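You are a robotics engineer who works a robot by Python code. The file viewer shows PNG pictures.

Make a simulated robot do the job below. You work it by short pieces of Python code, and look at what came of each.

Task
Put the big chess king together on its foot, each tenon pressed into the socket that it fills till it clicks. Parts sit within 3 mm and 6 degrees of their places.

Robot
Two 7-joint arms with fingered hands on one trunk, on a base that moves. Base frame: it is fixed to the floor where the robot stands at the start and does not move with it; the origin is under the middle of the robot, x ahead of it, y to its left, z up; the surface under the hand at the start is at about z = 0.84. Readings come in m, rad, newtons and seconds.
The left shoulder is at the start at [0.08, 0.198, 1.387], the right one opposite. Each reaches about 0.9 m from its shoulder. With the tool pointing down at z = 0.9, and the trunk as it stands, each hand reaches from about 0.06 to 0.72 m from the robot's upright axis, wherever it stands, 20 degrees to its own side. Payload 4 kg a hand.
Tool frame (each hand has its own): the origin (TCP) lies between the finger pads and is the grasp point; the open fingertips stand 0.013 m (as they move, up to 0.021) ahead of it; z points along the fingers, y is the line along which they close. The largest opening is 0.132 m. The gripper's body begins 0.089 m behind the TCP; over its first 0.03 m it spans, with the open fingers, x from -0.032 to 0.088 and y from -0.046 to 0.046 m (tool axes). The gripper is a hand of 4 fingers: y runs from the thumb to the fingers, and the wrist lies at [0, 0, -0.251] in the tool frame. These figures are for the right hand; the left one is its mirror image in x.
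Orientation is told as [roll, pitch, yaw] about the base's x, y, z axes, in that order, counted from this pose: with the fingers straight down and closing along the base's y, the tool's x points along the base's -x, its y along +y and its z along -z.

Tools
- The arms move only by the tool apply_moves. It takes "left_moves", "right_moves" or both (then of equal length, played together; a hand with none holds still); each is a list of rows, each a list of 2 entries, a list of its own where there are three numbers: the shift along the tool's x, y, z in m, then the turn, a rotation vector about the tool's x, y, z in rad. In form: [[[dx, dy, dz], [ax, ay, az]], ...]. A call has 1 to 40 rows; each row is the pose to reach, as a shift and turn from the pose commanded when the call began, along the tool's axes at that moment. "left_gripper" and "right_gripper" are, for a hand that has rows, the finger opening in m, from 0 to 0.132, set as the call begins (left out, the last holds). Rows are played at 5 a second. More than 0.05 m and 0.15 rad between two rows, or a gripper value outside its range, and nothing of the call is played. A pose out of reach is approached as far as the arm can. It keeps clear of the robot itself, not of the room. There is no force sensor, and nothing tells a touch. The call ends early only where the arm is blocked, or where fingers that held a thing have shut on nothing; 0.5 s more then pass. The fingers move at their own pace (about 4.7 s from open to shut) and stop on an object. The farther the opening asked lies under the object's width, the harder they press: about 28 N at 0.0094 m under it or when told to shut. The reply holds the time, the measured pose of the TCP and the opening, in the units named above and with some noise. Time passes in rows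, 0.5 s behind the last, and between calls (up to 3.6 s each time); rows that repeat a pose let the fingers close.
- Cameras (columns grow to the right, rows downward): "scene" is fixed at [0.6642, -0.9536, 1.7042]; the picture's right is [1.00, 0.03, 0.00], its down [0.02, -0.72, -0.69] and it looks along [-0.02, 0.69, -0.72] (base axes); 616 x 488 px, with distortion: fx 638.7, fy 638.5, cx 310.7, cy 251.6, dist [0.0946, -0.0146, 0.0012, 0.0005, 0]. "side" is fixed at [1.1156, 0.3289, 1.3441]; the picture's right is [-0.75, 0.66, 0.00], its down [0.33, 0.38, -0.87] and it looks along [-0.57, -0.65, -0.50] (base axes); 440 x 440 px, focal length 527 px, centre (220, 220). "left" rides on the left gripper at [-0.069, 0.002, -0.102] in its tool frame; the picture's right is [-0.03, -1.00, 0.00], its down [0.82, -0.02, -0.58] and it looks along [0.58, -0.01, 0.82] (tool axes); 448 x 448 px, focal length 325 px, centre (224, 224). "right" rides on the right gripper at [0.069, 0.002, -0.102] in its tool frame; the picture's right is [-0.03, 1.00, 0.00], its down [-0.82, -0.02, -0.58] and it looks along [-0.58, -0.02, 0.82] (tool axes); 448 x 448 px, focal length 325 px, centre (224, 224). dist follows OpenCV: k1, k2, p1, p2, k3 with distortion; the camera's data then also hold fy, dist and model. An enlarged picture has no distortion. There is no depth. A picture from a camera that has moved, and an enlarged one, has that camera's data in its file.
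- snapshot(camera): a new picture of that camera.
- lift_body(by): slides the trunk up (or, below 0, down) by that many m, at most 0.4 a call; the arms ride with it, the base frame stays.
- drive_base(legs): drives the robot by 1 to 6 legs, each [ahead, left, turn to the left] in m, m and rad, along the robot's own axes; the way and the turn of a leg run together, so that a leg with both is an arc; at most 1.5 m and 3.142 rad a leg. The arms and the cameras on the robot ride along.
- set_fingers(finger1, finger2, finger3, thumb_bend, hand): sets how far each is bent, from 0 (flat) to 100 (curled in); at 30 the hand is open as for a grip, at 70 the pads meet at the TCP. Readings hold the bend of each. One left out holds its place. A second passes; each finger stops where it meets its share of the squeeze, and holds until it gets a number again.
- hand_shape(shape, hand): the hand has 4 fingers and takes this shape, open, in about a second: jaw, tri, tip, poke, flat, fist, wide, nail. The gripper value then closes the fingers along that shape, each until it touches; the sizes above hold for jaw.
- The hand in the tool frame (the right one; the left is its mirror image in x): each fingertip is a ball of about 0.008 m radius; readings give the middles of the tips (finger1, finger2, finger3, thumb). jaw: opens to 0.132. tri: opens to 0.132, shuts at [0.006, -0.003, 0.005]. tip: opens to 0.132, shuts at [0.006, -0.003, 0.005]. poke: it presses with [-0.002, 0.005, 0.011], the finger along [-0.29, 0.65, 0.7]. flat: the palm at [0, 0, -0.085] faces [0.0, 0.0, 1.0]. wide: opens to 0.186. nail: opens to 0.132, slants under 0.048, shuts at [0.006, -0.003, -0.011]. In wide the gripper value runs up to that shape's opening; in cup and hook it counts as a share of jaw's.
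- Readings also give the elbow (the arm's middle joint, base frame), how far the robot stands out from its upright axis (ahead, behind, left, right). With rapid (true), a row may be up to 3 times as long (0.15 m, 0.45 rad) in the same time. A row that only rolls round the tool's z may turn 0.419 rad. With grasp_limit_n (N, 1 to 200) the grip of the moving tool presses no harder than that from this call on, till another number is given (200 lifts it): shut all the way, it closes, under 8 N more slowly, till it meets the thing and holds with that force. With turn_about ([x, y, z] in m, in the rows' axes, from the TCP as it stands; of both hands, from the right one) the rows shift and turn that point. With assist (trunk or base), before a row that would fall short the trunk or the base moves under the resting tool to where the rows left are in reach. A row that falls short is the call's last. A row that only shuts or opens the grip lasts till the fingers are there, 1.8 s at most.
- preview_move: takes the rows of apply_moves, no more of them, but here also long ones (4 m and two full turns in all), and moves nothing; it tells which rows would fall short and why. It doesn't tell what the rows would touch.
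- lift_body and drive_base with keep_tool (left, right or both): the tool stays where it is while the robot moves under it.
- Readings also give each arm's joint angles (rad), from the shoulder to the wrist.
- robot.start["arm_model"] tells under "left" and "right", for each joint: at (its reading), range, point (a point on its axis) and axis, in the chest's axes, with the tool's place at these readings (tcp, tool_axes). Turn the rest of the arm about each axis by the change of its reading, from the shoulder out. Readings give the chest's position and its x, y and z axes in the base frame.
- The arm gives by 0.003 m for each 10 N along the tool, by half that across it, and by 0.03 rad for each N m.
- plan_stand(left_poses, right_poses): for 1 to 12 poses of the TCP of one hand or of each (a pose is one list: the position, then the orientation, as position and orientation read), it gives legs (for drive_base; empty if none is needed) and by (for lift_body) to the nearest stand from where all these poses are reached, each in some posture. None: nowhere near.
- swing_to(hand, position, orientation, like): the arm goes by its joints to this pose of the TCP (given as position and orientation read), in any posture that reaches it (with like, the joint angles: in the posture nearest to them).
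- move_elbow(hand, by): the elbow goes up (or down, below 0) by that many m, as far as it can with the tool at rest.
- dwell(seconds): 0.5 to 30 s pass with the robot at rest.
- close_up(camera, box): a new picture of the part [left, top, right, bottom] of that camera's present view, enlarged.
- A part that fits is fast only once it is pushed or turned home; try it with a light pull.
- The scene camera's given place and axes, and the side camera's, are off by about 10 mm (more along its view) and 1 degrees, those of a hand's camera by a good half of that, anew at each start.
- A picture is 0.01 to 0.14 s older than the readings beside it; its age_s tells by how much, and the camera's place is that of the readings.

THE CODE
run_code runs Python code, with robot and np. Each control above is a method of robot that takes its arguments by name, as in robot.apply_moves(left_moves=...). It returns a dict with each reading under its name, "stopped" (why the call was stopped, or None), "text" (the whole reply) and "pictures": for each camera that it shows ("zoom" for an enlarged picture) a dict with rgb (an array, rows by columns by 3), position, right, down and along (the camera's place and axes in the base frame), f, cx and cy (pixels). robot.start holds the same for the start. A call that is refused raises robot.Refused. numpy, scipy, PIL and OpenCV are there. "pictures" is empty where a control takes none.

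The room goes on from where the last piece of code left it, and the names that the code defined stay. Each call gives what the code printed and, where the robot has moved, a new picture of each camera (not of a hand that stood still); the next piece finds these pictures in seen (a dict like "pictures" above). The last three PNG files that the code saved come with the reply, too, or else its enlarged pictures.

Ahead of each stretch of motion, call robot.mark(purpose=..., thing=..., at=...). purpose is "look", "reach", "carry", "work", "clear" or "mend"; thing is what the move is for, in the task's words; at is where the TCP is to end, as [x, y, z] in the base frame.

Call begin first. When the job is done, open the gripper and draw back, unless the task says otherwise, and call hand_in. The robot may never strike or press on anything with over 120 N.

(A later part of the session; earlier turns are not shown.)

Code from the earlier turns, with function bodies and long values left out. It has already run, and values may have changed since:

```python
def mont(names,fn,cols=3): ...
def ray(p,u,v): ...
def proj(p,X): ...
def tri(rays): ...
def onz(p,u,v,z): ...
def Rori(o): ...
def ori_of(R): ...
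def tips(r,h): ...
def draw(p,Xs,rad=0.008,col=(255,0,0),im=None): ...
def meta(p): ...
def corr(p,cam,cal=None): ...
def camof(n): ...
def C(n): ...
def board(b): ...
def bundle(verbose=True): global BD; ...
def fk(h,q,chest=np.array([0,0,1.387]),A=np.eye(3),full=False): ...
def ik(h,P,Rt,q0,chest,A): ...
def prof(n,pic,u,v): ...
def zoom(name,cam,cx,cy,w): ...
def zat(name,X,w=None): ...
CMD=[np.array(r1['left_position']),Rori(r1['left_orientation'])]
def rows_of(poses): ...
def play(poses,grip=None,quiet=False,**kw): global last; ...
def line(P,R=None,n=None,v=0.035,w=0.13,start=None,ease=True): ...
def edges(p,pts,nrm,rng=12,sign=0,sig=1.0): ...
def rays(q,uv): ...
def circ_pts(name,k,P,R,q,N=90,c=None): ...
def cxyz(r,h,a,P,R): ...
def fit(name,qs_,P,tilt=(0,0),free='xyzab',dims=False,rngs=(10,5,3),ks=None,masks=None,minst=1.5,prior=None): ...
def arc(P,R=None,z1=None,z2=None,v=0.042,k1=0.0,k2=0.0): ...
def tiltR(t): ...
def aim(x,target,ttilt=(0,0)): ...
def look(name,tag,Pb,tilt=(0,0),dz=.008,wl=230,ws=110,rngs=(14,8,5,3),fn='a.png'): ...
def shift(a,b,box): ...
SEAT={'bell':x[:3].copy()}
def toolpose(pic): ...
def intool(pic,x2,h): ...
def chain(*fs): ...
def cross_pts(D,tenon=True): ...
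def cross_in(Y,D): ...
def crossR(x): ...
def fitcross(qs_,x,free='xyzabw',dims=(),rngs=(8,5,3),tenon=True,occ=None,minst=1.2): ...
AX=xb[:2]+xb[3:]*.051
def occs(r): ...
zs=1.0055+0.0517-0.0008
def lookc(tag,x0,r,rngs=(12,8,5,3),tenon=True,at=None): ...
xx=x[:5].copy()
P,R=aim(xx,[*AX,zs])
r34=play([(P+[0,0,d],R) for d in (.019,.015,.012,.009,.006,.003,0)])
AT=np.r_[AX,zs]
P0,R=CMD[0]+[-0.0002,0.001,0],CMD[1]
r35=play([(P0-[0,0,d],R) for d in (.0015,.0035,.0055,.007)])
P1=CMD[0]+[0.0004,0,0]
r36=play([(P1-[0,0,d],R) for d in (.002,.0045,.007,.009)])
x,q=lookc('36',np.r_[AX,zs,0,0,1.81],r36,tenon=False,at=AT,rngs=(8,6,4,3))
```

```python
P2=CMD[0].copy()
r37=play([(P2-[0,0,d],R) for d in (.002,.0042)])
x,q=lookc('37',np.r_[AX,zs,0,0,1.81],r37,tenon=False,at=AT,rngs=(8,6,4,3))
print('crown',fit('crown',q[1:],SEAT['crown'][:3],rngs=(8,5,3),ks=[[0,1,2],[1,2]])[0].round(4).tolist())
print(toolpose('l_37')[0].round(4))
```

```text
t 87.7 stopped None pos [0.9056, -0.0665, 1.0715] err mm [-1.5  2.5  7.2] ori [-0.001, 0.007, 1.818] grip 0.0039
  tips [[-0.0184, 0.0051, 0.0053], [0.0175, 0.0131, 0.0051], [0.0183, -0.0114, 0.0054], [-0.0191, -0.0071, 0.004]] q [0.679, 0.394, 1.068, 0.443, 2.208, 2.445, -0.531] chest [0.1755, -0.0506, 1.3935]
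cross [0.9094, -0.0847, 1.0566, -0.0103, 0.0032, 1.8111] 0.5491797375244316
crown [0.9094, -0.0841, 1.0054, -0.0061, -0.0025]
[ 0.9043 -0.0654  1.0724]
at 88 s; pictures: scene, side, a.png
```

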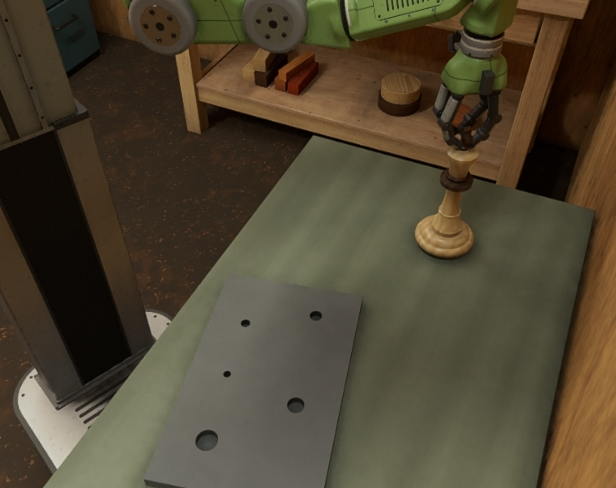

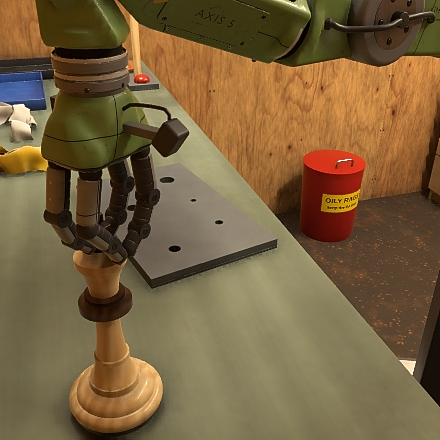

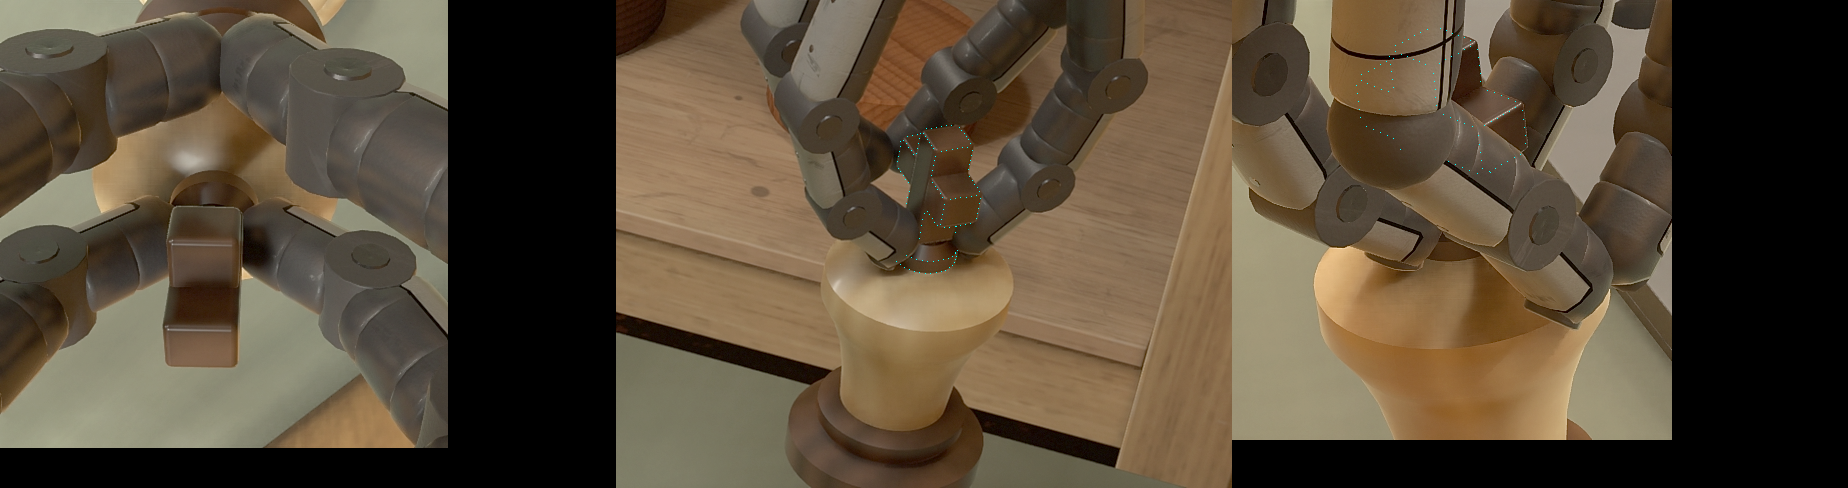

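```python
robot.mark(purpose='work',thing='light pull on the cross',at=(P2+[0,0,.006]).tolist())
r38=play([(P2+[0,0,d],R) for d in (-.0005,.0025,.0045,.006)])
x,q=lookc('38',np.r_[AX,zs+.001,0,0,1.81],r38,tenon=False,at=AT,rngs=(12,8,4,3))
print('crown',fit('crown',q[1:],SEAT['crown'][:3],rngs=(8,5,3),ks=[[0,1,2],[1,2]])[0].round(4).tolist())
print(toolpose('l_38')[0].round(4))
print('cross',shift('sc_37','sc_38',(312,125,358,225)),'crown',shift('sc_37','sc_38',(230,285,370,440)))
```

```text
t 89.3 stopped None pos [0.9052, -0.0653, 1.0754] err mm [-1.9  3.7  0.9] ori [0.006, -0.002, 1.82] grip 0.0036
  tips [[-0.0184, 0.0051, 0.0053], [0.0175, 0.0131, 0.0051], [0.0181, -0.0108, 0.0059], [-0.0191, -0.0071, 0.004]] q [0.677, 0.398, 1.089, 0.424, 2.185, 2.47, -0.548] chest [0.1786, -0.0498, 1.3936]
cross [0.9092, -0.0842, 1.0565, -0.0071, 0.0059, 1.8159] 0.5430624605789992
crown [0.9094, -0.0841, 1.0055, -0.0059, 0.0021]
[ 0.9045 -0.0654  1.0759]
cross (array([-0.31, -1.39]), 0.984) crown (array([-0.03, -0.66]), 0.998)
at 89 s; pictures: scene, left, side, a.png
```

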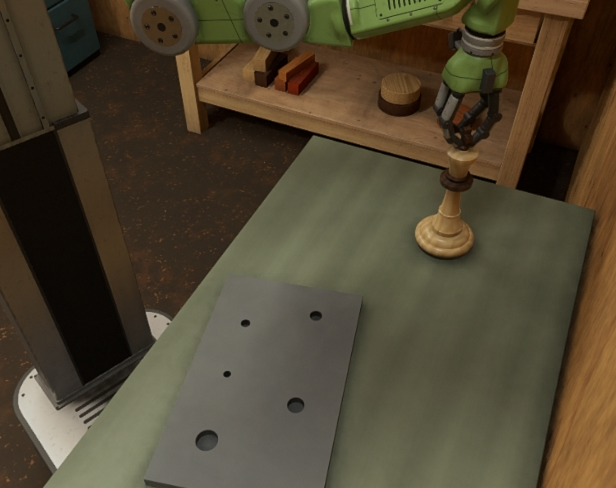

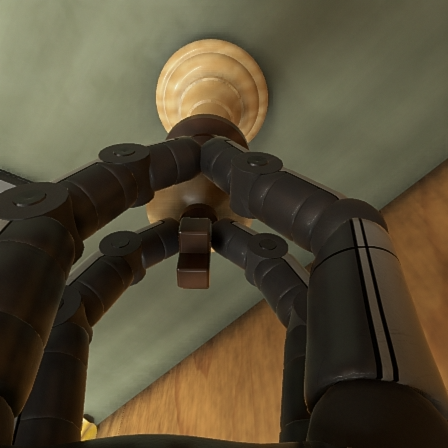

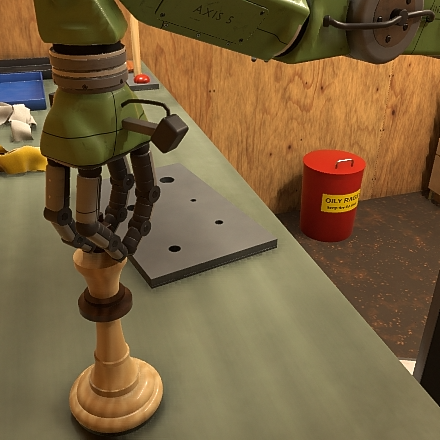

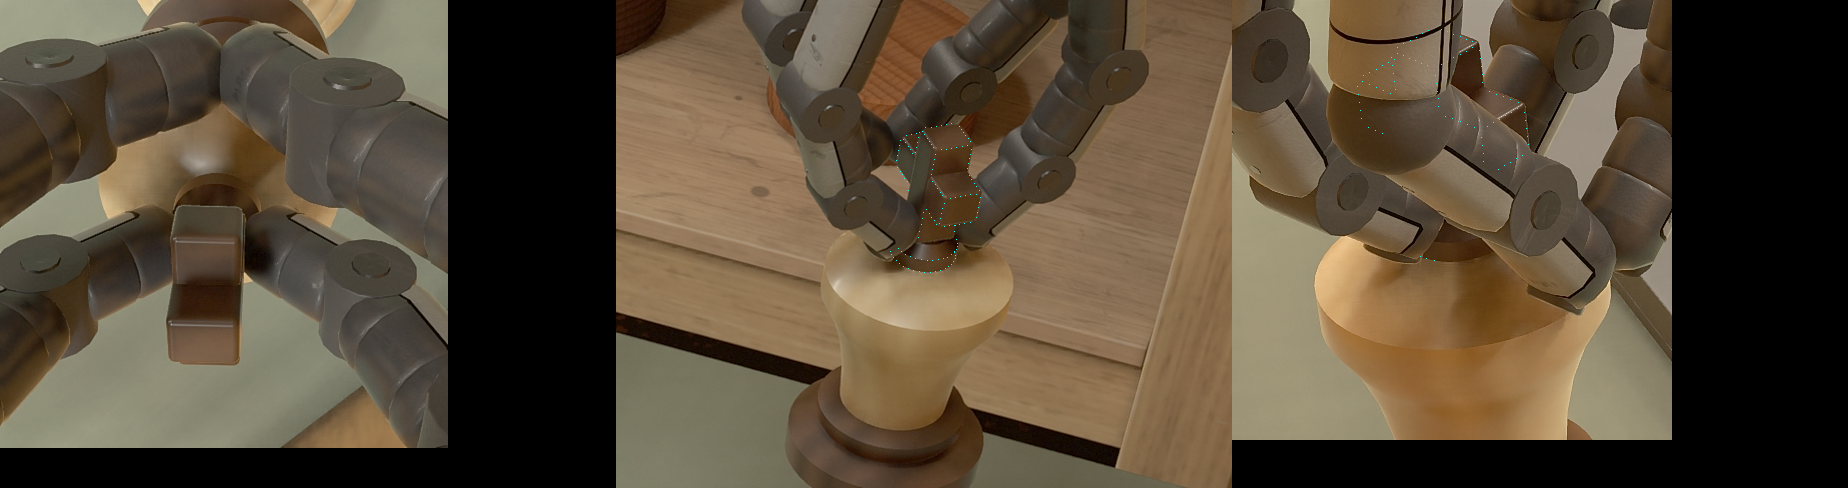

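```python
Pn=CMD[0].copy()
L=[(Pn,R)]*3+[(Pn+d,R) for d in ([0,0,.003],[0,0,.013],[-.001,.003,.03],[-.005,.012,.046],[-.018,.033,.055],[-.04,.06,.058],[-.065,.085,.058],[-.085,.103,.058],[-.092,.109,.058])]
pv=robot.preview_move(left_moves=rows_of(L));print(pv['text'])
if pv['text'].startswith('every'):
    robot.mark(purpose='clear',thing='finished chess king',at=L[-1][0].tolist())
    r39=play(L,grip=0.08)
    ims_all=[]
    for n,z in (('bell',.8779),('shaft',.9142),('collar',.9822),('crown',1.0055)):
        zat('sc_f'+n,np.r_[AX,z+.02]);zat('sd_f'+n,np.r_[AX,z+.02],100)
        ks={'bell':[0,1],'shaft':[0,1],'collar':[0,1,2],'crown':[0,1,2]}[n]
        xb,c,ims,m=fit(n,[C('sc_f'+n),C('sd_f'+n)],np.r_[AX,z],rngs=(6,4,3),ks=[ks,ks],free='xyz' if n in('bell','shaft') else 'xyzab');print(n,xb.round(4).tolist(),round(m,2))
    zat('sc_fc',np.r_[AX,zs+.01]);zat('sd_fc',np.r_[AX,zs+.01],80)
    x,_,ims,m=fitcross([C('sc_fc'),C('sd_fc')],np.r_[AX,zs,0,0,1.81],tenon=False);print('cross',x.round(4).tolist(),m)
    zat('sc_all',np.r_[AX,.965],200);zat('sd_all',np.r_[AX,.975],250)
    mont(['sc_all','sd_all']+ims,'a.png',2)
```

```text
left hand would fall short: row 11, 12 (row 11: joint 3, 6 at its end (1 is at the shoulder); short by 0.005 m and 0.0 rad; no clear posture reaches the last pose from here; it does with the base -0.1 m ahead and 0.0 to the left; it does with the tool turned by [0.07, -0.262, 0.0] rad about the base axes; with assist the robot looks for a place from which the rows are in reach)
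left fingertips at the last pose, as now bent (base frame): [[0.805, 0.059, 1.128], [0.806, 0.022, 1.128], [0.829, 0.028, 1.127], [0.817, 0.063, 1.129]]
at 89 s; pictures: scene, side
```

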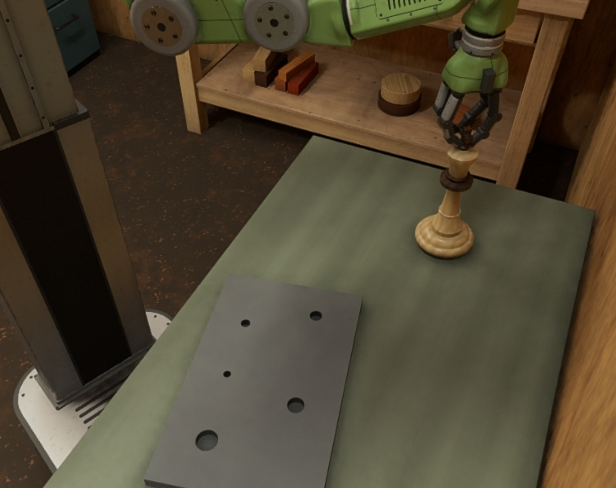

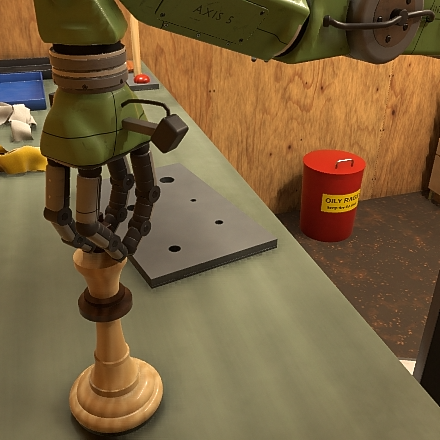

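```python
L=[(Pn,R)]*3+[(Pn+d,R) for d in ([0,0,.003],[0,0,.013],[-.001,.003,.03],[-.003,.012,.046],[-.008,.035,.054],[-.015,.067,.056],[-.022,.1,.056],[-.027,.122,.056],[-.029,.13,.056])]
pv=robot.preview_move(left_moves=rows_of(L));print(pv['text'])
if pv['text'].startswith('every'):
    robot.mark(purpose='clear',thing='finished chess king',at=L[-1][0].tolist())
    r39=play(L,grip=0.08)
    for n,z in (('bell',.8779),('shaft',.9142),('collar',.9822),('crown',1.0055)):
        zat('sc_f'+n,np.r_[AX,z+.02]);zat('sd_f'+n,np.r_[AX,z+.02],100)
        ks={'bell':[0,1],'shaft':[0,1],'collar':[0,1,2],'crown':[0,1,2]}[n]
        xb,c,ims,m=fit(n,[C('sc_f'+n),C('sd_f'+n)],np.r_[AX,z],rngs=(6,4,3),ks=[ks,ks],free='xyz' if n in('bell','shaft') else 'xyzab');print(n,xb.round(4).tolist(),round(m,2))
    zat('sc_fc',np.r_[AX,zs+.01]);zat('sd_fc',np.r_[AX,zs+.01],80)
    x,_,ims,m=fitcross([C('sc_fc'),C('sd_fc')],np.r_[AX,zs,0,0,1.81],tenon=False);print('cross',x.round(4).tolist(),m)
    zat('sc_all',np.r_[AX,.965],200);zat('sd_all',np.r_[AX,.975],250)
    mont(['sc_all','sd_all']+ims,'a.png',2)
```

```text
every row is in reach
left fingertips at the last pose, as now bent (base frame): [[0.868, 0.08, 1.126], [0.869, 0.043, 1.126], [0.892, 0.049, 1.125], [0.88, 0.084, 1.127]]
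t 93.3 stopped None pos [0.8776, 0.064, 1.1309] err mm [-0.5  3.   0.4] ori [0.006, -0.001, 1.818] grip 0.0796
  tips [[-0.0179, 0.0474, 0.0047], [0.0186, 0.0474, 0.0069], [0.0185, -0.048, 0.0048], [-0.0187, -0.0476, 0.0062]] q [0.925, 0.29, 1.443, 0.243, 2.068, 2.616, -0.913] chest [0.1775, -0.0491, 1.3936]
bell [0.9092, -0.0841, 0.8778, 0.0, 0.0] 0.24
shaft [0.9093, -0.0841, 0.9141, 0.0, 0.0] 0.22
collar [0.9094, -0.0842, 0.9823, 0.0028, -0.0014] 0.26
crown [0.9094, -0.0843, 1.0054, 0.0015, -0.0001] 0.47
cross [0.9097, -0.0841, 1.0565, -0.0146, -0.0117, 1.7958] 0.7603733909568426
at 93 s; pictures: scene, left, side, a.png
```

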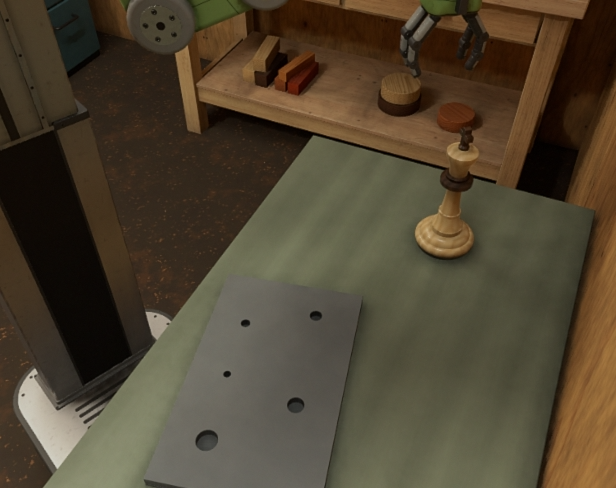

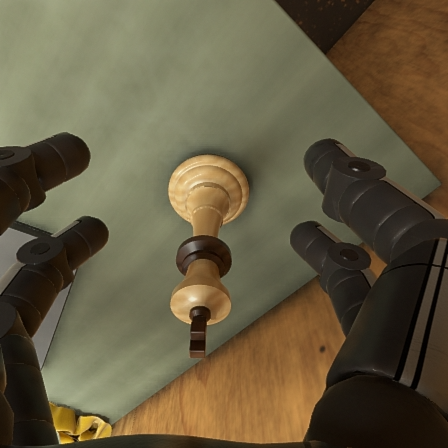

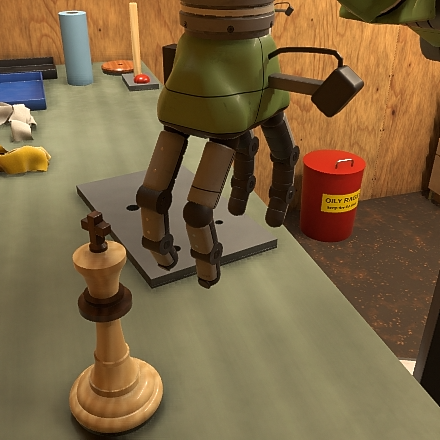

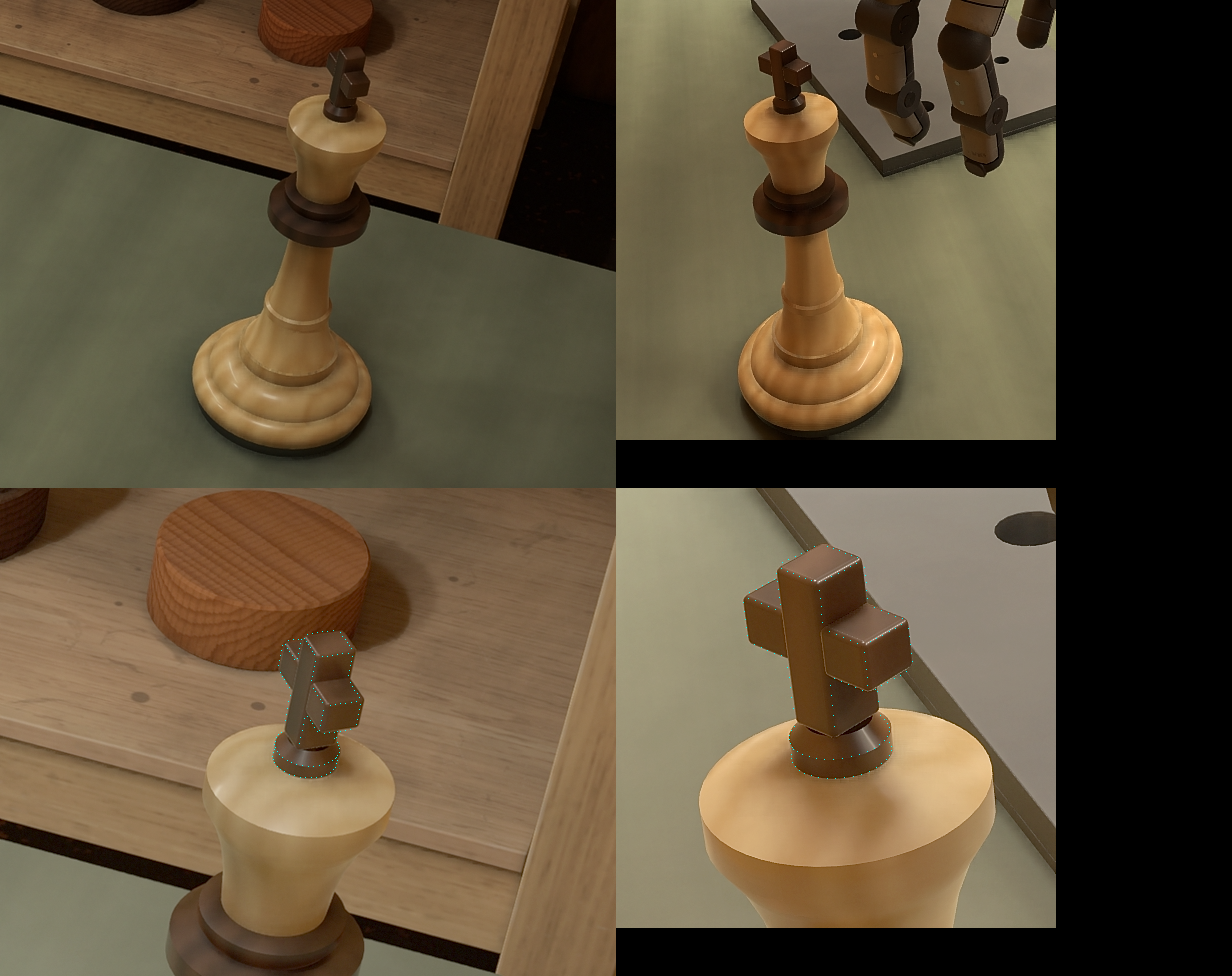

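Request:
hand_in()

```text
Handed in.
```

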